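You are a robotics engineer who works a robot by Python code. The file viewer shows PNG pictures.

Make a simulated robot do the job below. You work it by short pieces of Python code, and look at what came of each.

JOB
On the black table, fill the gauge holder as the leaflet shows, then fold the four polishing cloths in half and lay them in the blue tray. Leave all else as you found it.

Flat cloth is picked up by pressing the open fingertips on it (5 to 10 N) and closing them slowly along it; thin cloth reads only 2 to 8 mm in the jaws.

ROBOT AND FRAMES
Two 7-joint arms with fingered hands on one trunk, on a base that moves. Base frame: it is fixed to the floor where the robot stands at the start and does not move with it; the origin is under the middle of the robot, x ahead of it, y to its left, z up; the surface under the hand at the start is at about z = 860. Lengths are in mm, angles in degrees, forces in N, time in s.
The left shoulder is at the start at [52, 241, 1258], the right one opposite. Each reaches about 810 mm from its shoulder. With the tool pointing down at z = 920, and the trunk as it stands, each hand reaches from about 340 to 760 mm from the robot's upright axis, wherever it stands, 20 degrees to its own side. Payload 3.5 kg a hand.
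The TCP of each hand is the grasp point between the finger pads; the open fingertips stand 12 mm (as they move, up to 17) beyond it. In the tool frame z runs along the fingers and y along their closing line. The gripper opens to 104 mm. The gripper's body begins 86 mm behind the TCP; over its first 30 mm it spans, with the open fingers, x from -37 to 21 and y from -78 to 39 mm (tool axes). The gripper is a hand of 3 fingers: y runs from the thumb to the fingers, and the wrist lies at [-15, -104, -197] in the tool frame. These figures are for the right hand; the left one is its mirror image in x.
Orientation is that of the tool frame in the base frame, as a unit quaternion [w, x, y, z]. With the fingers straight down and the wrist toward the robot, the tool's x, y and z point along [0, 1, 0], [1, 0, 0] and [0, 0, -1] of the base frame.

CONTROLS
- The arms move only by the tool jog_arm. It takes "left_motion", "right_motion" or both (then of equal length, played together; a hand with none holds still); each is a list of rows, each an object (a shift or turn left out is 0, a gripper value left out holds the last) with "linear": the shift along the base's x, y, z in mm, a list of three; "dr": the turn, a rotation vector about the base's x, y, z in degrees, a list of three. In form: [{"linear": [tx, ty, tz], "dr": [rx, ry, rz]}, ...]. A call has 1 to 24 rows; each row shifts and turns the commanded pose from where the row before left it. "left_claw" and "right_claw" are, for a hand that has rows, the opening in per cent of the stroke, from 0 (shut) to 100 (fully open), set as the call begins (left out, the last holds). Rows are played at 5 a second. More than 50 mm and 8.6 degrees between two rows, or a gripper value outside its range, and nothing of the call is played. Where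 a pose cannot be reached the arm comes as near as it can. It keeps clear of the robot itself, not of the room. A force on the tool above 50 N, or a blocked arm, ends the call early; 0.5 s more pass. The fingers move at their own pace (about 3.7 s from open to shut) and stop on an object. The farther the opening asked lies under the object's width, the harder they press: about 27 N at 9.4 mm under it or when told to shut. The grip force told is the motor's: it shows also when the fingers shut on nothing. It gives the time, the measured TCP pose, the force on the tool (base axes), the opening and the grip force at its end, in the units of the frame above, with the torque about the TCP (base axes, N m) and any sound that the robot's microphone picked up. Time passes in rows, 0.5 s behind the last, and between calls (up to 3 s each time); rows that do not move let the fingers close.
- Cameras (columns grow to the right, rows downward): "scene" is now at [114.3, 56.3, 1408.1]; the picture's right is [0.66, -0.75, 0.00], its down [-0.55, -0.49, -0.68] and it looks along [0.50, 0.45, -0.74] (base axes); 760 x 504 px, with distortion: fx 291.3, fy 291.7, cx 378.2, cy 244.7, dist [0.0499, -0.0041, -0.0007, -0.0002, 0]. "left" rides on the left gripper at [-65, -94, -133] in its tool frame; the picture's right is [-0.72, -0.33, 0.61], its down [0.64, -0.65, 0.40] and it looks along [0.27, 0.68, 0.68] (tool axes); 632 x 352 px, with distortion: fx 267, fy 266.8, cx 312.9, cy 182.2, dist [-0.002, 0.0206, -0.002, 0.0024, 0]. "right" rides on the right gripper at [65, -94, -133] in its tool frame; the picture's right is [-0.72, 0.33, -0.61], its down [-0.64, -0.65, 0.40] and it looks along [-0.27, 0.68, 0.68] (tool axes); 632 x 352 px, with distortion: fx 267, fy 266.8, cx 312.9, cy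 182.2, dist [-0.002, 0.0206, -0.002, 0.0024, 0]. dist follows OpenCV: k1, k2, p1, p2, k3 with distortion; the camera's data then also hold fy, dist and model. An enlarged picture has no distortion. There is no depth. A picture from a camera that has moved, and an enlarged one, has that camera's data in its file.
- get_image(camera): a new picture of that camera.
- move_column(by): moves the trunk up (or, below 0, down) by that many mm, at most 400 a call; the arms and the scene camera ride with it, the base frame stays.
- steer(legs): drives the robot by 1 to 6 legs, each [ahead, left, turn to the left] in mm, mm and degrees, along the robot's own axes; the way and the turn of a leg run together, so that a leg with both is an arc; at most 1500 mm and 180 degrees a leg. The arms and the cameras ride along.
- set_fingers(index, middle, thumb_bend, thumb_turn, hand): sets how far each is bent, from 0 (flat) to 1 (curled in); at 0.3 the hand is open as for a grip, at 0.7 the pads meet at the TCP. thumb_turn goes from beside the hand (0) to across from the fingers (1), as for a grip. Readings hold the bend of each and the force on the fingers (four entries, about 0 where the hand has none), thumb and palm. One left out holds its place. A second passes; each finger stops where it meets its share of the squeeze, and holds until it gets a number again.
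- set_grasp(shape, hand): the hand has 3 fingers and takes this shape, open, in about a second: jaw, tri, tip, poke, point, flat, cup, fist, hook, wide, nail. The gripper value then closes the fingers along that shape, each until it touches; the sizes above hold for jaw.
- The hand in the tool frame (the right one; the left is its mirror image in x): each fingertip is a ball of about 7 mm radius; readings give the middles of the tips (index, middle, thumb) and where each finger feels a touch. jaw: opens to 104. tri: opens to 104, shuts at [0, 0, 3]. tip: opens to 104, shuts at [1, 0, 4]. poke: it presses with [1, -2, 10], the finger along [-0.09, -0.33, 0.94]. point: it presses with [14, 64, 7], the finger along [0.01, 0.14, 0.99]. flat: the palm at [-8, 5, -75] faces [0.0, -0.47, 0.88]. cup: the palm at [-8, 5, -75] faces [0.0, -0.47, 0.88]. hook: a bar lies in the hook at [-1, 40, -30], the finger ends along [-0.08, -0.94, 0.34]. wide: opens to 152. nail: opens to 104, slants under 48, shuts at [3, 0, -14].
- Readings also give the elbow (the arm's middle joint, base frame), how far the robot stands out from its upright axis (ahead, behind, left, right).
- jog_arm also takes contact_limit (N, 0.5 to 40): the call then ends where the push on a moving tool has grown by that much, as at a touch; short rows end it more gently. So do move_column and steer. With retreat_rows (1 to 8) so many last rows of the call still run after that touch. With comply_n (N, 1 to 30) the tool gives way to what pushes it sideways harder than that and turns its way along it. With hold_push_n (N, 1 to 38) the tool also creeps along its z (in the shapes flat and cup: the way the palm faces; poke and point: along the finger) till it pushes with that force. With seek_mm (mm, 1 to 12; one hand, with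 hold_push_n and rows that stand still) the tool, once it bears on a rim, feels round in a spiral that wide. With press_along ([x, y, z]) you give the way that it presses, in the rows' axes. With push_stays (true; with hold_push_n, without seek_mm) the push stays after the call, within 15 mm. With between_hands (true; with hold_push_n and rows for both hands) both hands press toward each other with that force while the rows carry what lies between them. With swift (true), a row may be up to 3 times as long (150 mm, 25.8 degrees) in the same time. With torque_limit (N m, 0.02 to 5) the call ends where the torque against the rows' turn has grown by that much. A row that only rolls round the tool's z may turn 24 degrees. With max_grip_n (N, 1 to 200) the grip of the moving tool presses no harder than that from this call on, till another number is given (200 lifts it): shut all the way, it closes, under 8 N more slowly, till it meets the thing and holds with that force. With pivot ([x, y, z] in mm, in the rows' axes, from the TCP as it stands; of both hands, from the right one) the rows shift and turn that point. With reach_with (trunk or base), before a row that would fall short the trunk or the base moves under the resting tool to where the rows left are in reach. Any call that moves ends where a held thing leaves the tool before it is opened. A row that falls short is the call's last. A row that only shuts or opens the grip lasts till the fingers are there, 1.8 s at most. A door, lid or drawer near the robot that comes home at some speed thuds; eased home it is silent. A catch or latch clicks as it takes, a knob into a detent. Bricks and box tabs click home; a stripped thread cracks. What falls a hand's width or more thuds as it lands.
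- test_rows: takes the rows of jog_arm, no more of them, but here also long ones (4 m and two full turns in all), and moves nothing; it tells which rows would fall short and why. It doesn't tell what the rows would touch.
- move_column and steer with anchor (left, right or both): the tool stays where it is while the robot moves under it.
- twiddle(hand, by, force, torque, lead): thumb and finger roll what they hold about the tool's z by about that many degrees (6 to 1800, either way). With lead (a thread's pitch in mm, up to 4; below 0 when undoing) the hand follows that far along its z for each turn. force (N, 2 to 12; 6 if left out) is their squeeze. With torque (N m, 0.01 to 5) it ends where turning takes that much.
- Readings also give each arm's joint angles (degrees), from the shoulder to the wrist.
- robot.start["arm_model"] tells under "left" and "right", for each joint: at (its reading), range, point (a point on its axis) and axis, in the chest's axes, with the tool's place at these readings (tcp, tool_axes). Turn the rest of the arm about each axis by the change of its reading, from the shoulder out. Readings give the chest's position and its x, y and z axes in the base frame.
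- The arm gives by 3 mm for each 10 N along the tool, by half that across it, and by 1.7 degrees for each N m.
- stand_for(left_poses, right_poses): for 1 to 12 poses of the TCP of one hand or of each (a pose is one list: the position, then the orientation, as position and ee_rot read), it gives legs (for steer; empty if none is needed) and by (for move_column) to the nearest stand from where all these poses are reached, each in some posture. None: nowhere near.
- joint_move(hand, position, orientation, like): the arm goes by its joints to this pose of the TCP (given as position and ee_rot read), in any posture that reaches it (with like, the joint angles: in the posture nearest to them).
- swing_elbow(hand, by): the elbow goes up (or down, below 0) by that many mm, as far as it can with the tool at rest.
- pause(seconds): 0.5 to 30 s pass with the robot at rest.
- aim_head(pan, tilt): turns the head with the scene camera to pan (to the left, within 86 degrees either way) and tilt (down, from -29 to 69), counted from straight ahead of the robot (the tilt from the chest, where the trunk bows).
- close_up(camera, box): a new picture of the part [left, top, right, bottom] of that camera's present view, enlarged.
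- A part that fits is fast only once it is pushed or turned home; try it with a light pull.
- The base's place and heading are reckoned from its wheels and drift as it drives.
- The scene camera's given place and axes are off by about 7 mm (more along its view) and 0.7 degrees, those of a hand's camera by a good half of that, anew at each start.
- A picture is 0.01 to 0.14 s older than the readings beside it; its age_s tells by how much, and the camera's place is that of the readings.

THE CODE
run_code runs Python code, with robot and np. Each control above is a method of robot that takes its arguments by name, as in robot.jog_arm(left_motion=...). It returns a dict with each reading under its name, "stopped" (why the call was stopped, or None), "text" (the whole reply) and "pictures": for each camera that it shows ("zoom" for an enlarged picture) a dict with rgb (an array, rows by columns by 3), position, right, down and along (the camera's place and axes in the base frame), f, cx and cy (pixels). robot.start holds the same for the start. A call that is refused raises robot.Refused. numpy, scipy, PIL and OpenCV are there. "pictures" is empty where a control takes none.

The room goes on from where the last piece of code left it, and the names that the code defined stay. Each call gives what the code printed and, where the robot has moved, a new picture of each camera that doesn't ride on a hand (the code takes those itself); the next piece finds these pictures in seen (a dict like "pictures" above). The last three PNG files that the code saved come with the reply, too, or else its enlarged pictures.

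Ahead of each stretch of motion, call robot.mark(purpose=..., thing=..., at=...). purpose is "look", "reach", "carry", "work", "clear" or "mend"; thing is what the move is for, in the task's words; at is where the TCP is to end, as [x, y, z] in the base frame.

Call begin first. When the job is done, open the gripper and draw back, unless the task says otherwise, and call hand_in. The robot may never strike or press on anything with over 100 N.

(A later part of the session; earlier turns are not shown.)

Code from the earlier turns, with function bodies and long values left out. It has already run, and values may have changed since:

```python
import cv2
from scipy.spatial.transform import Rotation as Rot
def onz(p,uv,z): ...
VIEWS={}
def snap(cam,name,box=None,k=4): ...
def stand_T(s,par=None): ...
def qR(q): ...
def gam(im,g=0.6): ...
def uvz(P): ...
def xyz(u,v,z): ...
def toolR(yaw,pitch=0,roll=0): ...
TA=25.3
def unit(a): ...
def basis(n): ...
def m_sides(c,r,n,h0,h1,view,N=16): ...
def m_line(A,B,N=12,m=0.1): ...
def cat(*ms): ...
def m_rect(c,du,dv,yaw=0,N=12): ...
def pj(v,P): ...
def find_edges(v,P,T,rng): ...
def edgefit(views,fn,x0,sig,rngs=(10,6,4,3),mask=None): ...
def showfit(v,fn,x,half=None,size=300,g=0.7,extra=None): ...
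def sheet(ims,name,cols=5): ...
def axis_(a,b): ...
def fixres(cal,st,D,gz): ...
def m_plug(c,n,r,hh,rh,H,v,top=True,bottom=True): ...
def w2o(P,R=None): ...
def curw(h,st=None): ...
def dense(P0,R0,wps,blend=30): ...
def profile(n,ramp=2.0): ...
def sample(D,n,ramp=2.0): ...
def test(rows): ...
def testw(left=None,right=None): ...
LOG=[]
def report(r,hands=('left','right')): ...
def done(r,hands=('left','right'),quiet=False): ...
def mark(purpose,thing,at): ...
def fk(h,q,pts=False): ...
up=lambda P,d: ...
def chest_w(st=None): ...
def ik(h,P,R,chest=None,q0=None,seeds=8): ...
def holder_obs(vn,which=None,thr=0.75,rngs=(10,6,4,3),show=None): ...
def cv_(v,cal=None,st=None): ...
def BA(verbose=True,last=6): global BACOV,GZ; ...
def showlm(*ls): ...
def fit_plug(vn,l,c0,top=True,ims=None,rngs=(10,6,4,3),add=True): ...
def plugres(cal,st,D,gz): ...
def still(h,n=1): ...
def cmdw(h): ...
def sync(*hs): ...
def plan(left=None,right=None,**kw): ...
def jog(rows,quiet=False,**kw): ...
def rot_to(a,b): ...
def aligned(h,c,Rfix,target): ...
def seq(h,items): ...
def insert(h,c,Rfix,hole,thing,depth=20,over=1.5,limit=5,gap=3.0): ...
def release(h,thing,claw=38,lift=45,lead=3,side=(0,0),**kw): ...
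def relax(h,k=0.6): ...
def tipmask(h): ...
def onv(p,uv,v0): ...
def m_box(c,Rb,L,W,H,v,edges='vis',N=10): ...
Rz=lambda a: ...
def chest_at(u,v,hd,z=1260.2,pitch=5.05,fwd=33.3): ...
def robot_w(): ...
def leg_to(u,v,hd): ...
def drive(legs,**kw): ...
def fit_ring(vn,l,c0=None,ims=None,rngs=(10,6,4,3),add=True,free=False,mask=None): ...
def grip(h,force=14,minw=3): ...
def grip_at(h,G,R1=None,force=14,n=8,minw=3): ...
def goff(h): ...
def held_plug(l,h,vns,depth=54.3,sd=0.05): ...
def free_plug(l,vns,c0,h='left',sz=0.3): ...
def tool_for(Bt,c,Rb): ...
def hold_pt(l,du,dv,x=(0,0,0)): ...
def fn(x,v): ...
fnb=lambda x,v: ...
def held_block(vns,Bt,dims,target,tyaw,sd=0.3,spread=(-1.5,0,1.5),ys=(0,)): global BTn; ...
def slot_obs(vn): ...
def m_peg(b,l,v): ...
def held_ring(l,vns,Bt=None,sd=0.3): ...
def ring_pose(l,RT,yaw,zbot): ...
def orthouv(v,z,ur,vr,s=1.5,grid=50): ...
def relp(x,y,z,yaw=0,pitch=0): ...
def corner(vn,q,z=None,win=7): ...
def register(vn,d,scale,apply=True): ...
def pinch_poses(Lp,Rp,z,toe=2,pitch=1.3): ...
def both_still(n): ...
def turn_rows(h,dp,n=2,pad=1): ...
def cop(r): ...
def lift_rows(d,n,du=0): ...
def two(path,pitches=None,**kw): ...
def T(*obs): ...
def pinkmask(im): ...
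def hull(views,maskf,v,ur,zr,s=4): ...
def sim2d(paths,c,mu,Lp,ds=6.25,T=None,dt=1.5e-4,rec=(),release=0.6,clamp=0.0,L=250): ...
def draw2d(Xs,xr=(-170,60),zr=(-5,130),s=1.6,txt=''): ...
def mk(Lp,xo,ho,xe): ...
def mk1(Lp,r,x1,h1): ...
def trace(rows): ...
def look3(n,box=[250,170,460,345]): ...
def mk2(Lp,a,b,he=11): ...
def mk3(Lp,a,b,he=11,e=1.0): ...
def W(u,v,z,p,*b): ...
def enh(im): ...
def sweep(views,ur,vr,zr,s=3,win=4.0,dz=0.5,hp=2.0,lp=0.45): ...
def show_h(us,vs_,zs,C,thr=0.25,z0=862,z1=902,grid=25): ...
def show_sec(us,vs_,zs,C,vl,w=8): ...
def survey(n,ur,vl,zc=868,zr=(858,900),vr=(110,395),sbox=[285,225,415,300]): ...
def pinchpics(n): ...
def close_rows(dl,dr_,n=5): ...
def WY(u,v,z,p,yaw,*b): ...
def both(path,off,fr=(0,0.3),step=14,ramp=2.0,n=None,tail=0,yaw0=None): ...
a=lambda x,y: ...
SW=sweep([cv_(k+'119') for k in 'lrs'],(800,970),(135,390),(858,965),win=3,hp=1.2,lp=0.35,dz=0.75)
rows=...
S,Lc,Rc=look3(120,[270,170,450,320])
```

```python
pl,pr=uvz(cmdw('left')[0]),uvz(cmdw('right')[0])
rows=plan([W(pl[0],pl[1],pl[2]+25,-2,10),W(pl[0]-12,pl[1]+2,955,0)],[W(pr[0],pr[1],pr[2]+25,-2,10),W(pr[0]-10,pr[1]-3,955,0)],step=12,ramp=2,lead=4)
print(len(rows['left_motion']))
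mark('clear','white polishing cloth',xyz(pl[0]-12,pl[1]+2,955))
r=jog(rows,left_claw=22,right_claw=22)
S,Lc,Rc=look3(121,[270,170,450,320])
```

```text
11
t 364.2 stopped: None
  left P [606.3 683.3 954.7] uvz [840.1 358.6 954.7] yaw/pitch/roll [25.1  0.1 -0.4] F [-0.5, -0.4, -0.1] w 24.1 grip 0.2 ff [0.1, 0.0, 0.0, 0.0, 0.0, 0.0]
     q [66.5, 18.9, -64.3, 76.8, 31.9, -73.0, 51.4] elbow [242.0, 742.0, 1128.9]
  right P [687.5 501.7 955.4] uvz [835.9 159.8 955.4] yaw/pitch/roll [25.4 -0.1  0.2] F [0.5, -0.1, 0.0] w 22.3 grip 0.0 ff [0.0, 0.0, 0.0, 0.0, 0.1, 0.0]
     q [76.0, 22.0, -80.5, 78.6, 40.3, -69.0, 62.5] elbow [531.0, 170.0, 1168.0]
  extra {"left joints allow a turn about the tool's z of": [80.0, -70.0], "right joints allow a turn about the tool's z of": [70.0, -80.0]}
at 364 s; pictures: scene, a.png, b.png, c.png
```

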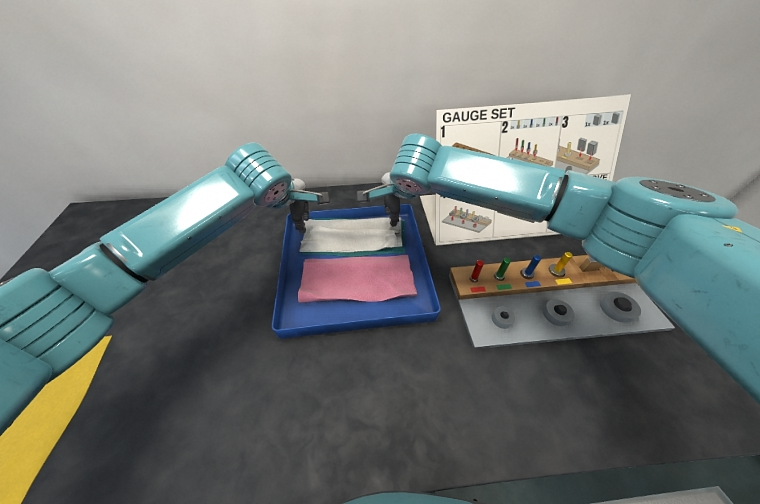

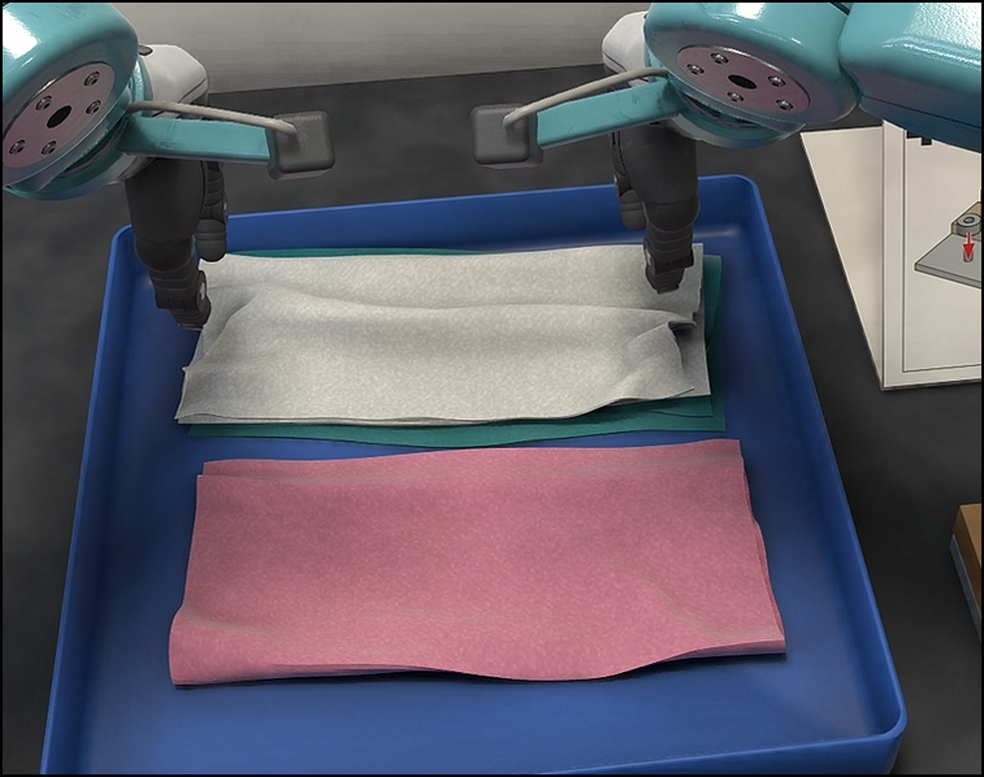

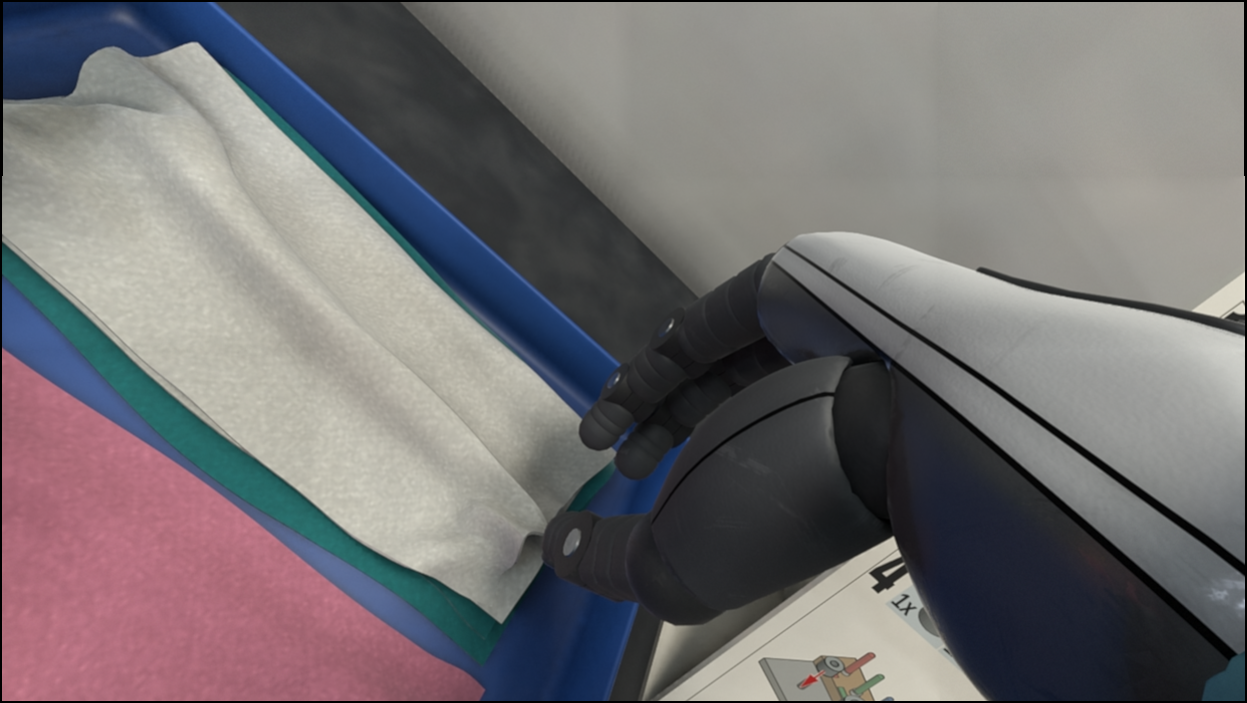

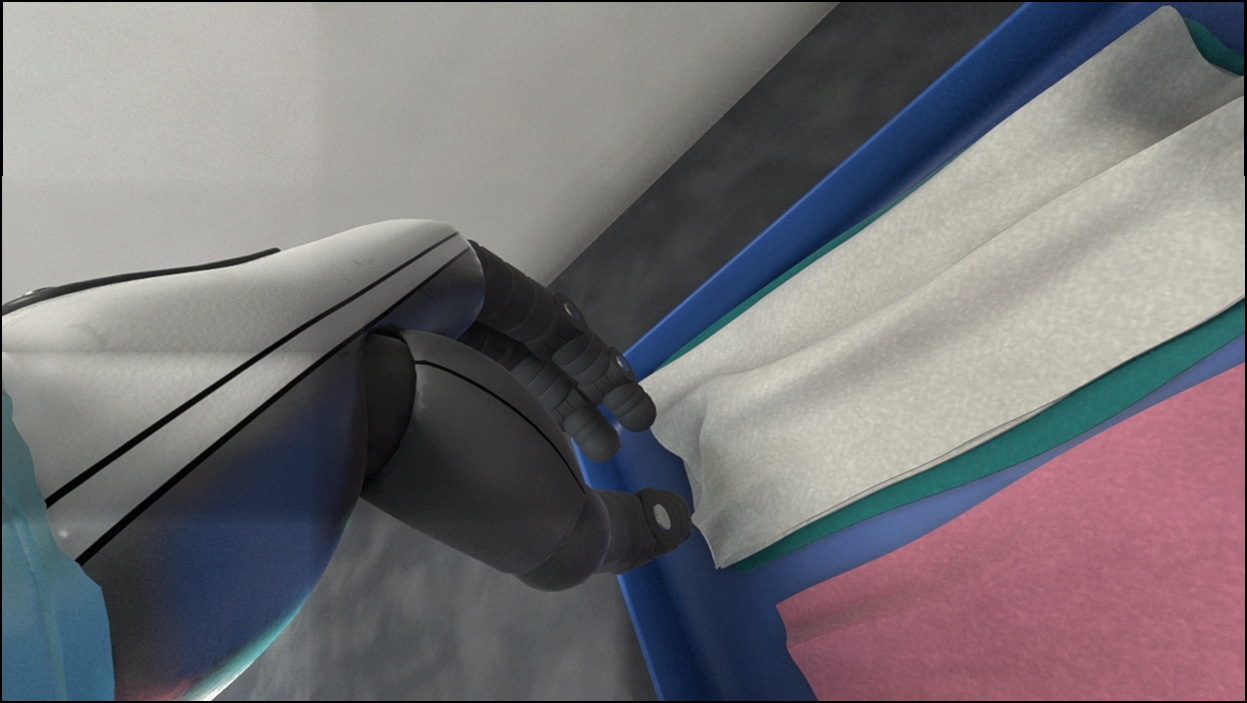

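```python
survey(122,(780,945),[370,340,300,260,220,185,160,142],zc=872,zr=(858,910),sbox=[285,205,415,275])
for k,q in dict(BL=(178,423),TL=(174,417),TR=(695,390),BR=(710,394),FR=(703,244)).items():
    print(k,uvz(onz(S,np.array(a(*q)),870)).round(0))
```

```text
BL [830. 382. 870.]
TL [834. 384. 870.]
TR [820. 142. 870.]
BR [816. 135. 870.]
FR [917. 121. 870.]
at 364 s; pictures: b.png, a.png
```

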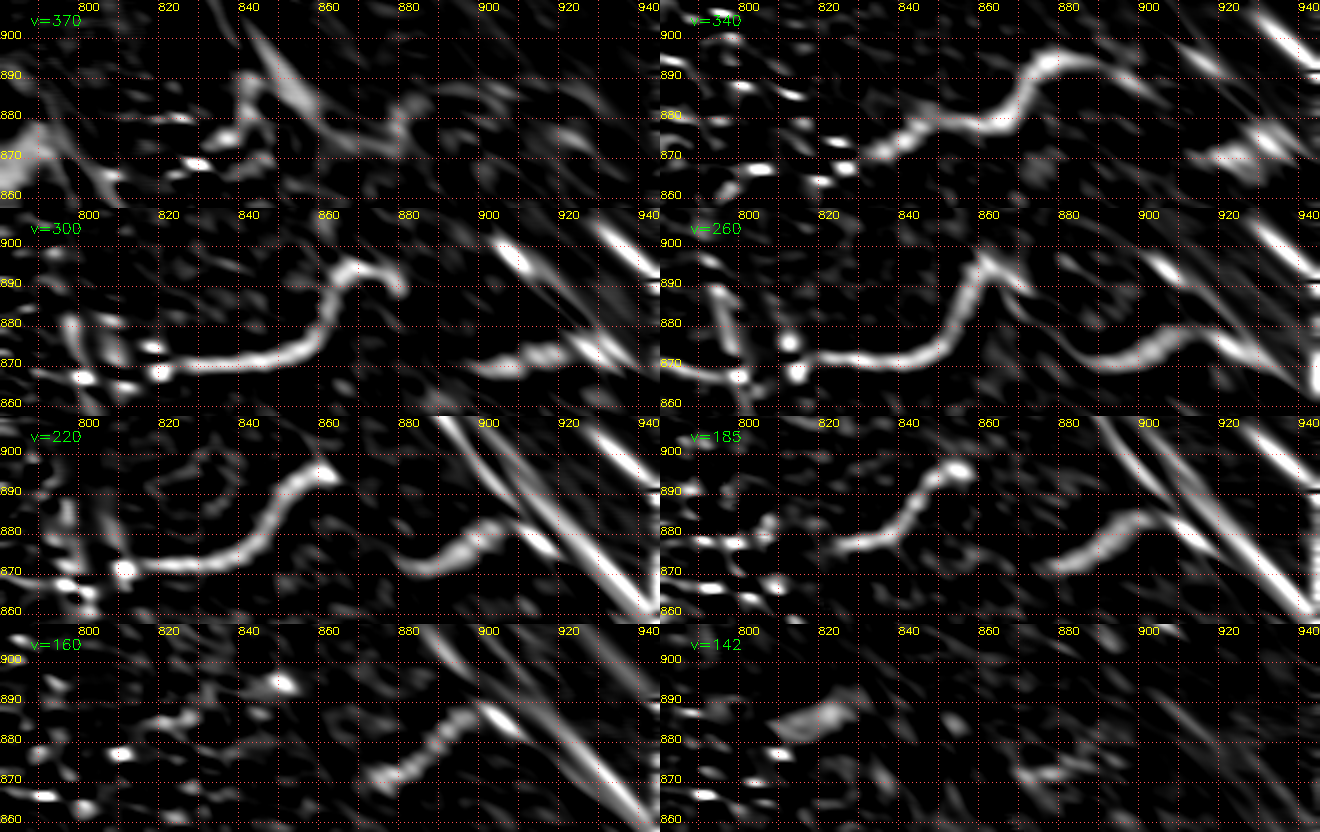

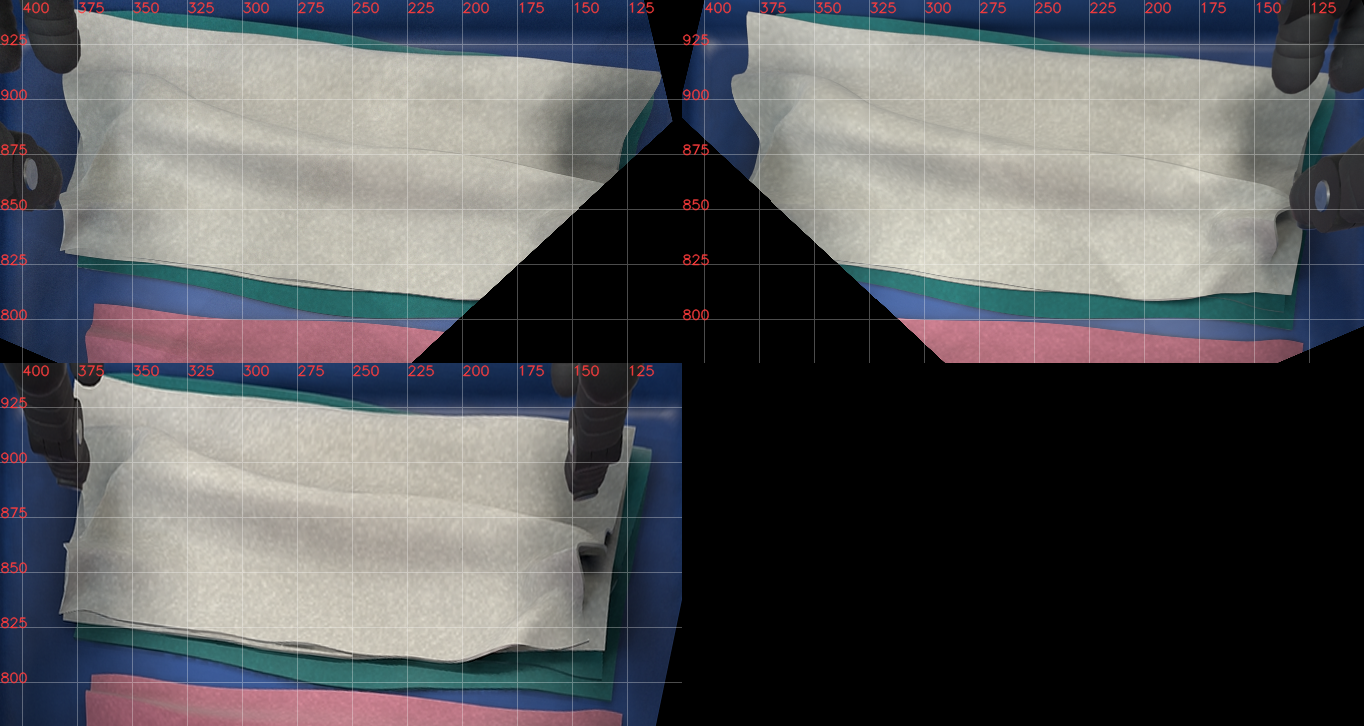

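```python
print(list(VIEWS['s121'].keys()))
print(list(VIEWS.keys()))
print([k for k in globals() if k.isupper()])
```

```text
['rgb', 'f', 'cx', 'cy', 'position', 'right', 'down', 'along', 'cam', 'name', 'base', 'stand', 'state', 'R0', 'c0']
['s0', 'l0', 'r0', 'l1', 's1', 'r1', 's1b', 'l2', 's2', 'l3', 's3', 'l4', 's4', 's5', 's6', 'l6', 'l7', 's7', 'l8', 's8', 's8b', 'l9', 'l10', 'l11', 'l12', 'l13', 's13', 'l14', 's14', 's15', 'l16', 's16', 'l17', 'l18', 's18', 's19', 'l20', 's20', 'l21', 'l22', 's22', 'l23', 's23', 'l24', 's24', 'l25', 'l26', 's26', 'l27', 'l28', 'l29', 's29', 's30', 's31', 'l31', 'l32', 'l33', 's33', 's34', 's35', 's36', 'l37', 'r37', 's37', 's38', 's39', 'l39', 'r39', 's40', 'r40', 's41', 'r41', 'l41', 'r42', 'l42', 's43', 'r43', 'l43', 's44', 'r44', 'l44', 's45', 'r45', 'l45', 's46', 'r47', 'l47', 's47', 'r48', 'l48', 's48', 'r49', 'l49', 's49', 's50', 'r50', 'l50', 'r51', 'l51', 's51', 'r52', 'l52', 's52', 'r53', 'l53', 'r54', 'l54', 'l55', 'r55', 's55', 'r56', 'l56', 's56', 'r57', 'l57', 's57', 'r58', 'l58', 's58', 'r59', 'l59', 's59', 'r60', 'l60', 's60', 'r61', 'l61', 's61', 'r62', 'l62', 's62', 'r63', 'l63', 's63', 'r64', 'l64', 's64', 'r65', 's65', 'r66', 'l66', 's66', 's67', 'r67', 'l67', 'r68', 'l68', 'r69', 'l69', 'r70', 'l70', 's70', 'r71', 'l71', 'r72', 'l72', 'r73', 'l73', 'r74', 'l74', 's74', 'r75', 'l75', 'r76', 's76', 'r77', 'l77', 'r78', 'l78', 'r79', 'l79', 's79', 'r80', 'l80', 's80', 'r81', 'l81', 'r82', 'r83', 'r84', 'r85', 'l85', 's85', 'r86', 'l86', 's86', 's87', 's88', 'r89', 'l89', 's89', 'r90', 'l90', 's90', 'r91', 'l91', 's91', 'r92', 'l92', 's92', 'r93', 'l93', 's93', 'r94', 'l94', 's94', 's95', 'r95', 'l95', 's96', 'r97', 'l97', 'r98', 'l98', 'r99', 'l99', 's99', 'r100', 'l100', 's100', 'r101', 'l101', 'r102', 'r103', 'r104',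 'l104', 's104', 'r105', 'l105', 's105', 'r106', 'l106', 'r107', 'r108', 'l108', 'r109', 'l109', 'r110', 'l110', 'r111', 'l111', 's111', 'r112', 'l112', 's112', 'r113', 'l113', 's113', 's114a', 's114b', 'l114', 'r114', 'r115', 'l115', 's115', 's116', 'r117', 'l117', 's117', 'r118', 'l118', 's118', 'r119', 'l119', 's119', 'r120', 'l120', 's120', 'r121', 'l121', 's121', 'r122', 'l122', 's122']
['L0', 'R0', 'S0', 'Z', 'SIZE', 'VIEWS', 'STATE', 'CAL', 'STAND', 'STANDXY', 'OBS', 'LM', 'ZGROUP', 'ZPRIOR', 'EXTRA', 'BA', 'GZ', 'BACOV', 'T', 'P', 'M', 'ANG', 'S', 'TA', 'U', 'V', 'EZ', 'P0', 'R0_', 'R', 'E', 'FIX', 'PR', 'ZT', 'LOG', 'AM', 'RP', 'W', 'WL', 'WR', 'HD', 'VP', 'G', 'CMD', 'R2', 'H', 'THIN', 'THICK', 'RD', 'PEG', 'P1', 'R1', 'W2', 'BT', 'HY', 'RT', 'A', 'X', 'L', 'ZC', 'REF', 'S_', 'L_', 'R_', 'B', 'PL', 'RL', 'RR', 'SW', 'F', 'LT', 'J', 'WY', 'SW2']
at 364 s; pictures: none, as the robot has not moved
```

```python
for k,v in VIEWS.items():
    if k[0]=='r' and k[1:].isdigit() and 37<=int(k[1:])<=110:
        st=v['state'];Rs,ts=stand_T(v['stand']);o=[k,'t%.0f'%st['t']]
        for h in('left','right'):
            p=uvz(Rs@np.array(st[h+'_position'],float)+ts);R_=Rs@qR(st[h+'_ee_rot'])
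            e=Rot.from_matrix(R_@toolR(0).T).as_euler('ZYX',degrees=True)
            o+=[h[0],p.round(0).astype(int).tolist(),'y%.0f p%.1f'%(e[0]-TA,-e[1]),'w%.1f g%.0f Fz%.0f'%(st[h+'_width'],st[h+'_gripper_force'],st[h+'_wrist_force'][2])]
        print(*o)
print(type(LOG),len(LOG))
```

```text
r37 t175 l [556, 653, 1040] y-7 p0.4 w0.0 g20 Fz0 r [541, 456, 1041] y-3 p0.5 w3.8 g20 Fz-0
r39 t183 l [483, 638, 925] y-7 p0.3 w25.9 g0 Fz-0 r [468, 442, 926] y-3 p0.4 w29.3 g0 Fz-1
r40 t186 l [483, 638, 925] y-7 p0.4 w25.9 g0 Fz-0 r [444, 442, 925] y-3 p0.4 w18.2 g0 Fz-0
r41 t190 l [561, 606, 872] y-12 p0.7 w35.6 g0 Fz7 r [520, 416, 872] y-12 p0.6 w35.1 g0 Fz8
r42 t193 l [561, 604, 871] y-12 p0.8 w1.6 g20 Fz7 r [520, 414, 872] y-12 p0.7 w1.4 g20 Fz7
r43 t195 l [552, 606, 921] y-12 p0.5 w0.0 g20 Fz-0 r [512, 414, 922] y-12 p0.3 w1.3 g20 Fz-0
r44 t199 l [703, 662, 1165] y0 p3.8 w0.0 g19 Fz-0 r [703, 466, 1161] y0 p3.7 w1.1 g20 Fz-0
r45 t199 l [703, 662, 1165] y0 p3.8 w0.0 g19 Fz-0 r [703, 466, 1161] y0 p3.7 w1.1 g20 Fz-0
r47 t208 l [644, 336, 970] y-0 p3.8 w0.0 g20 Fz1 r [645, 141, 947] y0 p3.8 w1.1 g20 Fz-0
r48 t211 l [742, 336, 910] y0 p12.1 w0.0 g20 Fz1 r [751, 141, 919] y-0 p11.9 w1.1 g20 Fz0
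r49 t213 l [726, 338, 883] y0 p5.4 w0.0 g20 Fz2 r [722, 141, 883] y-0 p5.3 w1.1 g20 Fz1
r50 t213 l [726, 338, 883] y0 p5.4 w0.0 g20 Fz2 r [722, 141, 883] y-0 p5.3 w1.1 g20 Fz1
r51 t216 l [732, 337, 925] y0 p0.4 w23.8 g0 Fz-1 r [731, 142, 924] y-0 p0.3 w25.9 g0 Fz-0
r52 t216 l [732, 337, 925] y0 p0.4 w23.8 g0 Fz-1 r [731, 142, 924] y-0 p0.3 w25.9 g0 Fz-0
r53 t219 l [755, 362, 876] y0 p0.5 w24.5 g0 Fz9 r [758, 145, 875] y0 p0.5 w20.9 g1 Fz7
r54 t222 l [756, 362, 876] y0 p0.8 w0.0 g15 Fz8 r [758, 146, 874] y0 p0.8 w8.3 g15 Fz8
r55 t222 l [756, 362, 876] y0 p0.8 w0.0 g15 Fz8 r [758, 146, 874] y0 p0.8 w8.3 g15 Fz8
r56 t223 l [755, 363, 899] y0 p0.4 w0.0 g15 Fz-0 r [757, 145, 900] y-0 p0.4 w8.1 g15 Fz-0
r57 t226 l [835, 366, 1135] y-0 p6.1 w0.0 g15 Fz0 r [835, 148, 1135] y0 p6.2 w8.1 g15 Fz-1
r58 t226 l [835, 366, 1135] y-0 p6.1 w0.0 g15 Fz0 r [835, 148, 1135] y0 p6.2 w8.1 g15 Fz-1
r59 t233 l [639, 370, 968] y-0 p2.9 w0.0 g15 Fz1 r [639, 152, 968] y0 p3.1 w8.1 g15 Fz-0
r60 t233 l [639, 370, 968] y-0 p2.9 w0.0 g15 Fz1 r [639, 152, 968] y0 p3.1 w8.1 g15 Fz-0
r61 t238 l [773, 364, 883] y0 p6.3 w0.0 g15 Fz2 r [780, 146, 884] y0 p6.3 w8.1 g15 Fz0
r62 t238 l [773, 364, 883] y0 p6.3 w0.0 g15 Fz2 r [780, 146, 884] y0 p6.3 w8.1 g15 Fz0
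r63 t242 l [760, 352, 960] y0 p0.5 w22.7 g0 Fz0 r [761, 134, 960] y0 p0.5 w24.7 g0 Fz-0
r64 t242 l [760, 352, 960] y0 p0.5 w22.7 g0 Fz0 r [761, 134, 960] y0 p0.5 w24.7 g0 Fz-0
r65 t244 l [760, 352, 960] y0 p0.6 w22.7 g0 Fz0 r [698, 148, 886] y0 p0.5 w24.7 g0 Fz0
r66 t248 l [760, 352, 960] y0 p0.6 w22.7 g0 Fz0 r [735, 128, 960] y0 p0.5 w14.4 g0 Fz-0
r67 t250 l [790, 662, 960] y-0 p0.5 w22.7 g0 Fz0 r [765, 438, 960] y0 p0.5 w14.4 g0 Fz-0
r68 t253 l [733, 657, 872] y-0 p0.7 w23.2 g0 Fz10 r [738, 449, 872] y0 p0.4 w23.8 g0 Fz8
r69 t255 l [732, 657, 873] y-0 p0.5 w0.0 g11 Fz10 r [735, 450, 873] y0 p0.0 w0.0 g15 Fz6
r70 t256 l [734, 658, 896] y-0 p0.1 w0.0 g3 Fz0 r [739, 449, 898] y0 p0.2 w0.0 g4 Fz-0
r71 t262 l [747, 656, 873] y-0 p0.3 w26.5 g0 Fz11 r [750, 450, 872] y0 p0.2 w30.2 g3 Fz7
r72 t265 l [746, 655, 872] y-0 p-0.0 w5.0 g7 Fz8 r [749, 451, 871] y0 p0.4 w12.2 g7 Fz6
r73 t266 l [745, 654, 871] y-0 p-0.1 w1.4 g20 Fz2 r [751, 450, 872] y0 p0.3 w0.0 g0 Fz6
r74 t266 l [745, 654, 871] y-0 p-0.1 w1.4 g20 Fz2 r [751, 450, 872] y0 p0.3 w0.0 g0 Fz6
r75 t270 l [745, 655, 871] y-0 p-0.1 w1.3 g20 Fz3 r [759, 452, 872] y-0 p0.3 w38.3 g0 Fz11
r76 t270 l [745, 655, 871] y-0 p-0.1 w1.3 g20 Fz3 r [759, 452, 872] y-0 p0.3 w38.3 g0 Fz11
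r77 t272 l [745, 655, 871] y-0 p-0.1 w1.3 g20 Fz3 r [764, 453, 872] y-0 p0.4 w31.7 g0 Fz11
r78 t276 l [745, 655, 871] y-0 p-0.1 w1.3 g20 Fz3 r [766, 453, 871] y0 p0.5 w0.0 g20 Fz11
r79 t277 l [752, 654, 925] y-0 p0.8 w1.1 g20 Fz-0 r [771, 451, 920] y0 p1.0 w0.0 g18 Fz-1
r80 t277 l [752, 654, 925] y-0 p0.8 w1.1 g20 Fz-0 r [771, 451, 920] y0 p1.0 w0.0 g18 Fz-1
r81 t282 l [750, 652, 900] y-0 p0.8 w1.1 g20 Fz0 r [757, 449, 872] y0 p0.2 w25.0 g0 Fz9
r82 t289 l [750, 652, 900] y-0 p0.8 w1.1 g19 Fz0 r [757, 450, 871] y0 p0.3 w10.6 g3 Fz7
r83 t291 l [750, 653, 900] y-0 p0.8 w1.1 g20 Fz0 r [758, 450, 872] y0 p0.4 w1.1 g20 Fz9
r84 t293 l [751, 652, 900] y-0 p0.8 w0.9 g19 Fz-0 r [756, 449, 896] y0 p0.1 w0.0 g20 Fz-1
r85 t297 l [781, 645, 1165] y0 p3.5 w0.9 g20 Fz-0 r [782, 444, 1153] y-0 p3.8 w0.0 g20 Fz-1
r86 t297 l [781, 645, 1165] y0 p3.5 w0.9 g20 Fz-0 r [782, 444, 1153] y-0 p3.8 w0.0 g20 Fz-1
r89 t306 l [934, 359, 984] y-0 p8.9 w0.9 g20 Fz1 r [934, 154, 963] y0 p8.9 w0.0 g20 Fz0
r90 t306 l [934, 359, 984] y-0 p8.9 w0.9 g20 Fz1 r [934, 154, 963] y0 p8.9 w0.0 g20 Fz0
r91 t309 l [844, 361, 884] y-0 p-2.9 w0.9 g20 Fz1 r [850, 156, 884] y0 p-3.2 w0.0 g20 Fz-0
r92 t309 l [844, 361, 884] y-0 p-2.9 w0.9 g20 Fz1 r [850, 156, 884] y0 p-3.2 w0.0 g20 Fz-0
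r93 t314 l [826, 361, 946] y0 p0.2 w20.7 g0 Fz0 r [826, 153, 945] y0 p0.1 w23.8 g0 Fz-0
r94 t314 l [826, 361, 946] y0 p0.2 w20.7 g0 Fz0 r [826, 153, 945] y0 p0.1 w23.8 g0 Fz-0
r95 t317 l [740, 958, 945] y-1 p0.1 w20.7 g0 Fz0 r [737, 750, 944] y-1 p0.1 w23.8 g0 Fz-0
r97 t321 l [767, 955, 872] y-5 p0.4 w48.4 g0 Fz9 r [754, 747, 872] y-5 p0.2 w48.4 g0 Fz9
r98 t323 l [767, 952, 871] y-5 p0.3 w6.1 g20 Fz10 r [754, 748, 871] y-5 p0.6 w8.5 g20 Fz10
r99 t326 l [768, 956, 905] y-5 p0.1 w0.0 g20 Fz-0 r [755, 748, 905] y-5 p0.2 w0.0 g20 Fz-0
r100 t326 l [768, 956, 905] y-5 p0.1 w0.0 g20 Fz-0 r [755, 748, 905] y-5 p0.2 w0.0 g20 Fz-0
r101 t329 l [767, 956, 905] y-5 p0.1 w0.0 g21 Fz-0 r [743, 759, 872] y-6 p0.1 w25.0 g2 Fz10
r102 t330 l [768, 956, 905] y-5 p0.0 w0.0 g20 Fz0 r [744, 758, 870] y-6 p0.3 w14.8 g9 Fz6
r103 t331 l [768, 956, 905] y-5 p0.0 w0.0 g20 Fz0 r [745, 758, 871] y-6 p0.2 w7.7 g12 Fz5
r104 t332 l [769, 956, 940] y-5 p0.6 w0.0 g20 Fz-1 r [746, 757, 907] y-5 p0.6 w0.0 g4 Fz-0
r105 t332 l [769, 956, 940] y-5 p0.6 w0.0 g20 Fz-1 r [746, 757, 907] y-5 p0.6 w0.0 g4 Fz-0
r106 t336 l [768, 956, 940] y-5 p0.6 w0.0 g20 Fz-1 r [754, 777, 872] y-8 p0.1 w55.1 g0 Fz9
r107 t338 l [769, 956, 940] y-5 p0.5 w0.0 g21 Fz-0 r [755, 777, 871] y-8 p0.4 w15.7 g2 Fz10
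r108 t338 l [769, 956, 940] y-5 p0.5 w0.0 g21 Fz-0 r [755, 777, 871] y-8 p0.4 w15.7 g2 Fz10
r109 t340 l [769, 956, 940] y-5 p0.5 w0.0 g20 Fz-0 r [755, 777, 871] y-8 p0.2 w8.6 g15 Fz6
r110 t341 l [769, 956, 940] y-5 p0.5 w0.0 g20 Fz-0 r [756, 772, 897] y-7 p0.3 w4.9 g15 Fz-0
<class 'list'> 137
at 364 s; pictures: none, as the robot has not moved
```

```python
rs=lambda k,w=760:cv2.resize(gam(VIEWS[k]['rgb'],0.8),(w,int(w*VIEWS[k]['rgb'].shape[0]/VIEWS[k]['rgb'].shape[1])),interpolation=cv2.INTER_AREA)
sheet([rs(k) for k in('l41','r41','l42','r42','l43','r43')],'a.png',2)
sheet([rs(k) for k in('s37','s39','s40','s41','s43','s44')],'b.png',2)
sheet([rs(k) for k in('l37','r37','l44','r44','l97','r97')],'c.png',2)
```

```text
at 364 s; pictures: a.png, c.png
```

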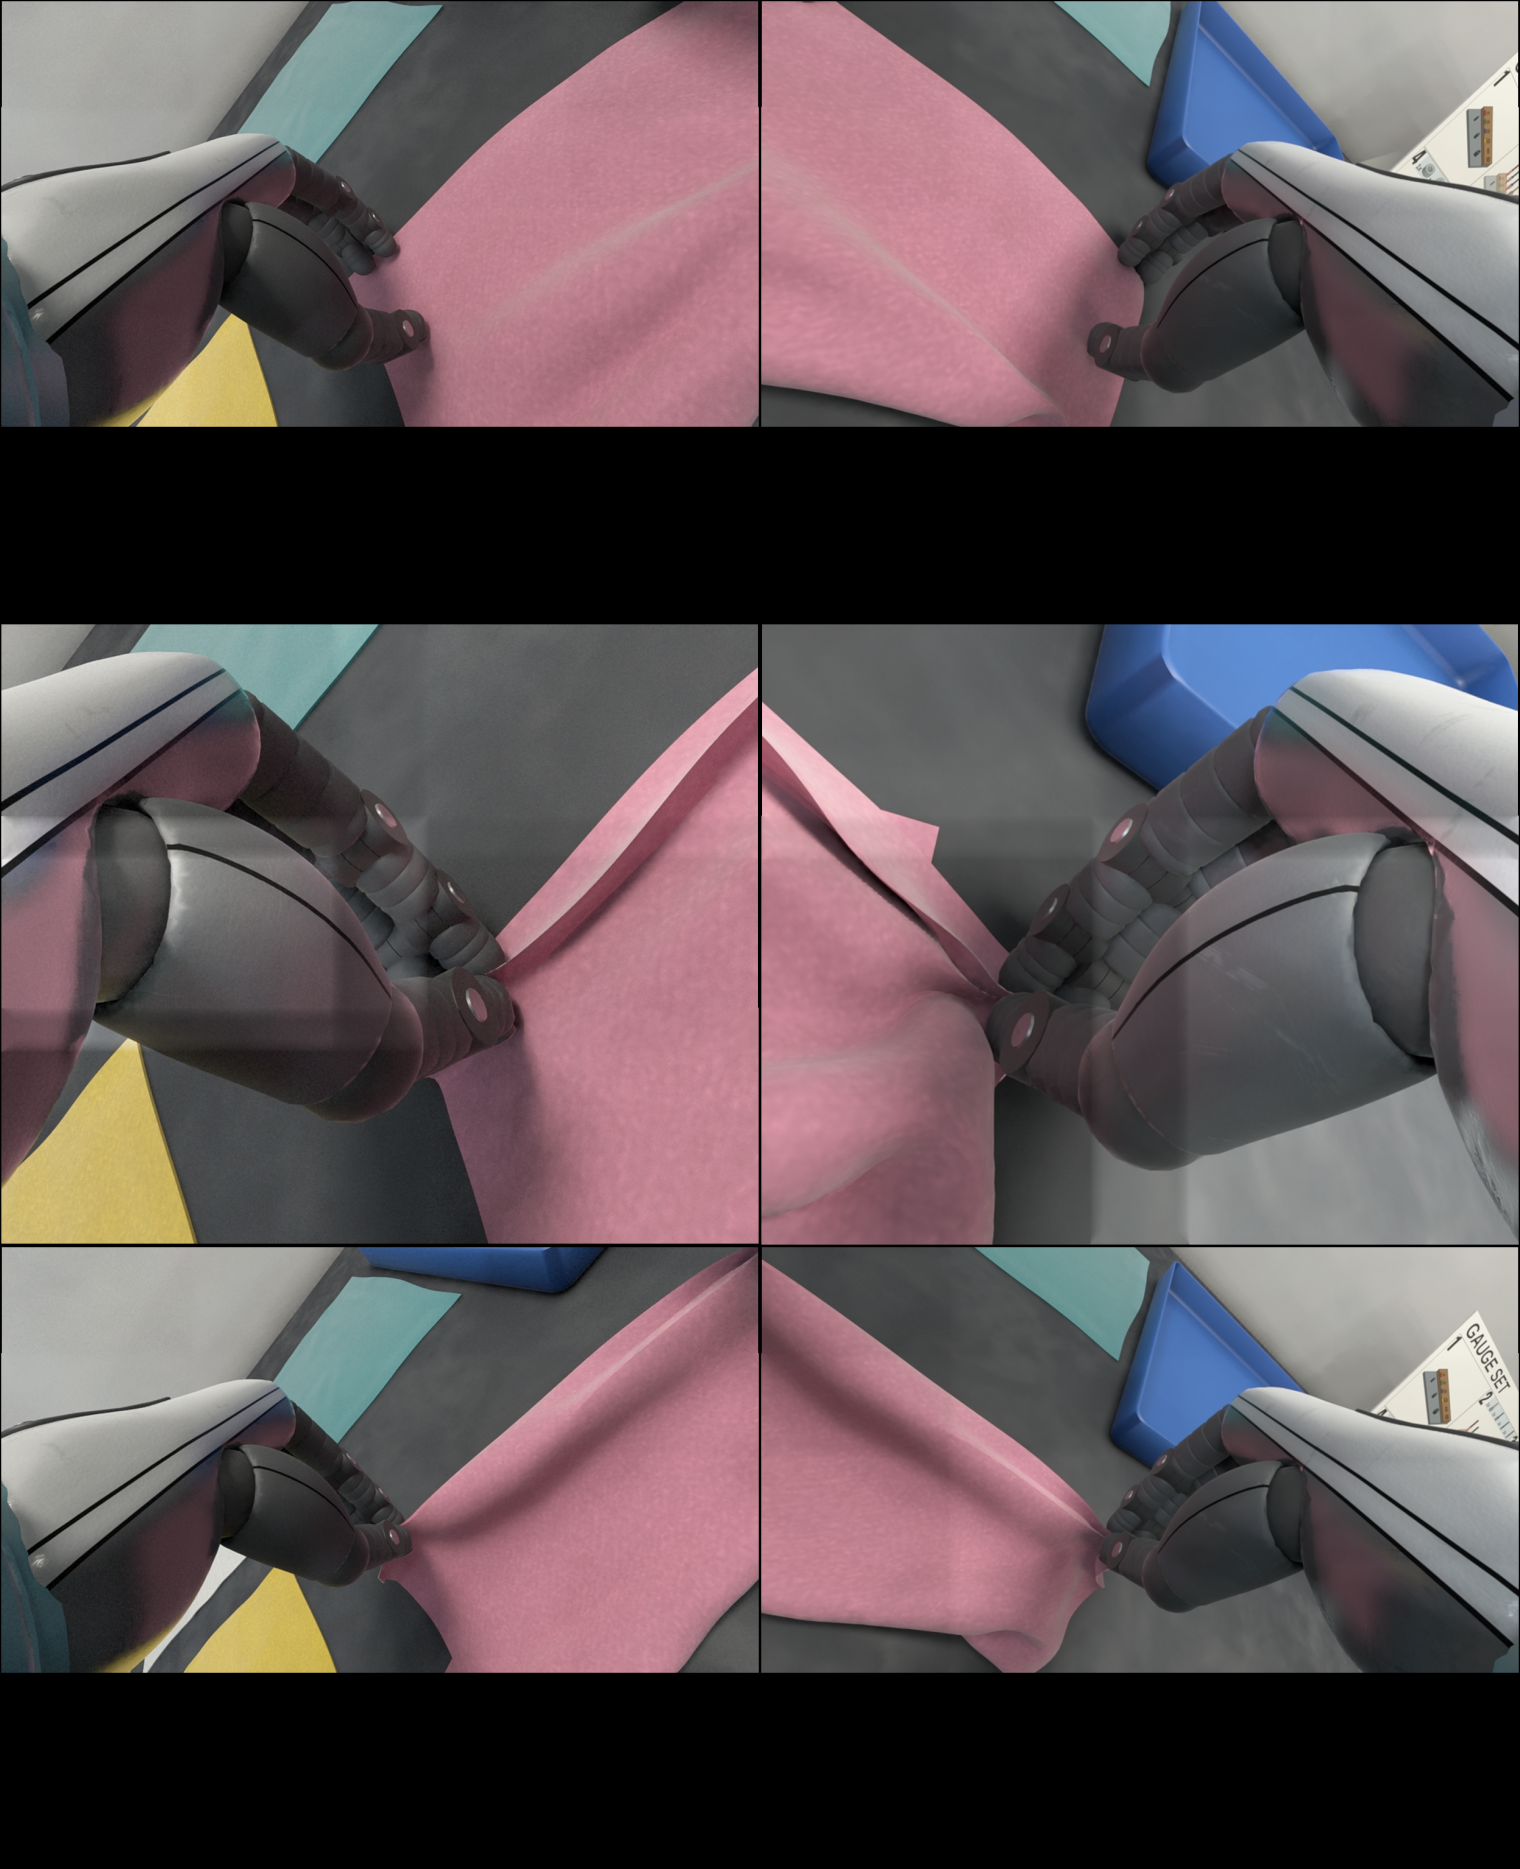

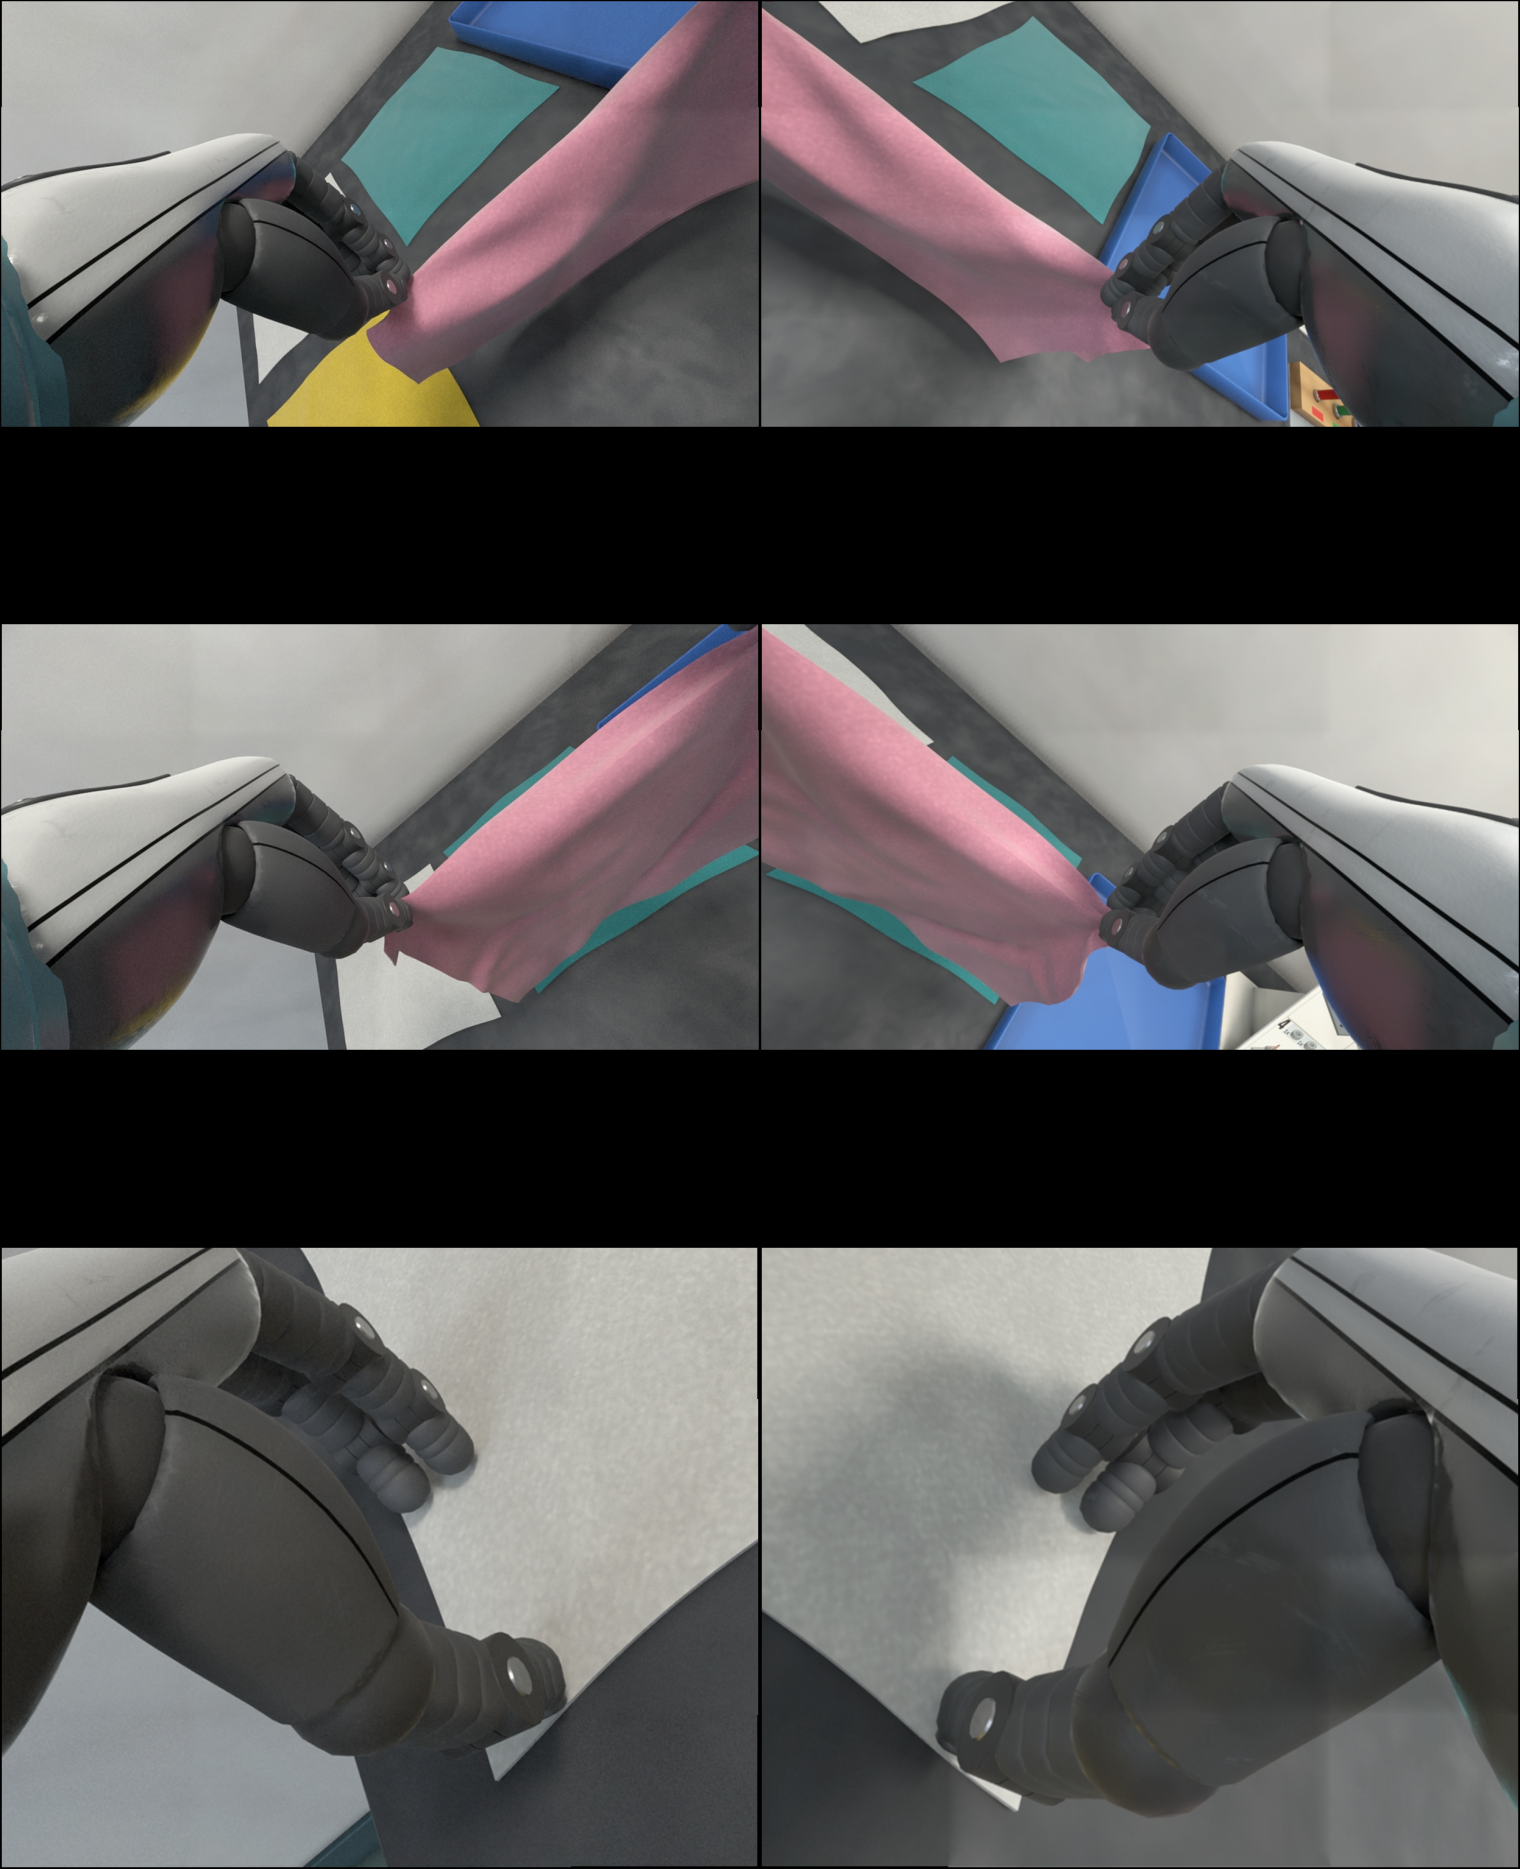

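```python
sheet([rs(k,560) for k in('l97','l98','l99','r97','r98','r99','r106','r107','r110')],'c.png',3)
sheet([rs(k,560) for k in('l71','l72','l73','r71','r72','r73','r77','r78','r79','r81','r82','r83')],'a.png',3)
for k in('r97','r98','r106','r107','r41','r42','r71','r72'):
    st=VIEWS[k]['state']
    for h in('left','right'): print(k,h,st[h+'_fingertips'],st[h+'_finger forces'],st[h+'_wrist_torque'],st[h+'_wrist_force'])
```

```text
r97 left [[-6.0, 30.6, 3.9], [11.0, 30.8, 4.4], [-0.5, -32.1, 3.0]] [0.0, 0.0, 0.1, 0.0, 0.1, 0.0] [0.11, 0.18, 0.12] [-0.7, -0.6, 8.6]
r97 right [[6.2, 30.7, 4.0], [-11.0, 31.0, 3.5], [-0.2, -32.2, 3.9]] [0.0, 0.0, 0.0, 0.0, 0.0, 0.0] [-0.06, 0.07, -0.03] [0.7, -1.9, 8.9]
r98 left [[-5.2, 2.6, 1.5], [12.0, 0.3, 1.0], [-1.3, -10.7, 1.5]] [0.0, 0.1, 0.0, 0.1, 0.0, 0.1] [-0.03, -0.03, 0.08] [-0.3, -3.1, 10.2]
r98 right [[6.0, 4.3, 2.7], [-11.2, 8.5, 0.9], [0.2, -3.3, -0.8]] [0.1, 0.0, 0.0, 0.1, 0.1, 0.0] [0.03, -0.03, -0.03] [0.8, 1.1, 10.0]
r106 left [[-6.9, 0.3, 2.3], [7.9, -3.5, 2.9], [-1.4, -12.4, 2.8]] [0.0, 0.0, 0.0, 0.0, 0.0, 0.0] [0.1, -0.12, 0.03] [-0.4, -0.6, -1.1]
r106 right [[7.0, 34.0, 4.2], [-10.6, 35.2, 3.7], [0.4, -37.5, 2.5]] [0.0, 0.0, 0.1, 0.0, 0.0, 0.1] [-0.01, -0.03, 0.0] [-0.5, -1.3, 8.6]
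r107 left [[-6.9, 0.3, 2.3], [7.9, -3.5, 2.9], [-1.4, -12.4, 2.8]] [0.0, 0.0, 0.1, 0.0, 0.1, 0.1] [0.09, -0.1, 0.02] [-0.6, -0.6, -0.3]
r107 right [[6.2, 9.9, 2.9], [-10.9, 15.7, 3.4], [1.0, -10.8, 1.2]] [0.0, 0.1, 0.1, 0.0, 0.0, 0.0] [-0.02, -0.12, 0.05] [3.5, 0.5, 10.1]
r41 left [[-5.4, 24.3, 3.4], [10.3, 24.5, 3.5], [0.0, -26.4, 1.8]] [0.1, 0.0, 0.1, 0.1, 0.0, 0.0] [0.13, 0.03, 0.11] [-0.5, 0.2, 7.0]
r41 right [[6.2, 24.2, 4.8], [-11.1, 23.9, 4.4], [-1.0, -24.3, 2.9]] [0.0, 0.0, 0.0, 0.1, 0.0, 0.1] [-0.1, 0.04, -0.07] [-0.4, -1.1, 7.9]
r42 left [[-3.7, 3.6, 3.0], [9.8, 1.3, 1.4], [0.0, -7.9, 0.9]] [0.0, 0.0, 0.0, 0.0, 0.0, 0.1] [0.02, 0.04, 0.01] [2.4, -2.4, 7.2]
r42 right [[5.2, 6.6, 2.5], [-8.0, -0.5, 4.1], [1.7, -7.4, 1.0]] [0.1, 0.0, 0.1, 0.0, 0.1, 0.1] [0.0, -0.08, -0.04] [1.5, -1.6, 7.1]
r71 left [[-5.7, 21.3, 3.7], [9.9, 21.0, 4.2], [1.1, -23.1, 3.7]] [0.0, 0.1, 0.0, 0.0, 0.4, 0.1] [-0.02, 0.27, 0.04] [-2.1, -0.1, 10.9]
r71 right [[6.4, 20.7, 2.7], [-11.6, 21.1, 3.3], [0.5, -22.1, 2.8]] [0.1, 0.0, 0.0, 0.1, 0.0, 0.1] [-0.05, 0.01, 0.02] [0.1, -0.2, 7.1]
r72 left [[-4.7, -5.2, 1.2], [11.7, 12.4, 3.4], [1.2, -12.7, 2.8]] [0.1, 0.1, 0.0, 0.0, 0.1, 0.0] [0.0, 0.13, 0.03] [-2.0, -2.5, 8.1]
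r72 right [[4.8, 7.2, 1.6], [-11.3, 10.6, 3.3], [-0.5, -8.7, 0.7]] [0.0, 0.0, 0.0, 0.1, 0.0, 0.1] [-0.06, 0.04, 0.02] [-2.0, -0.3, 6.2]
at 364 s; pictures: c.png
```

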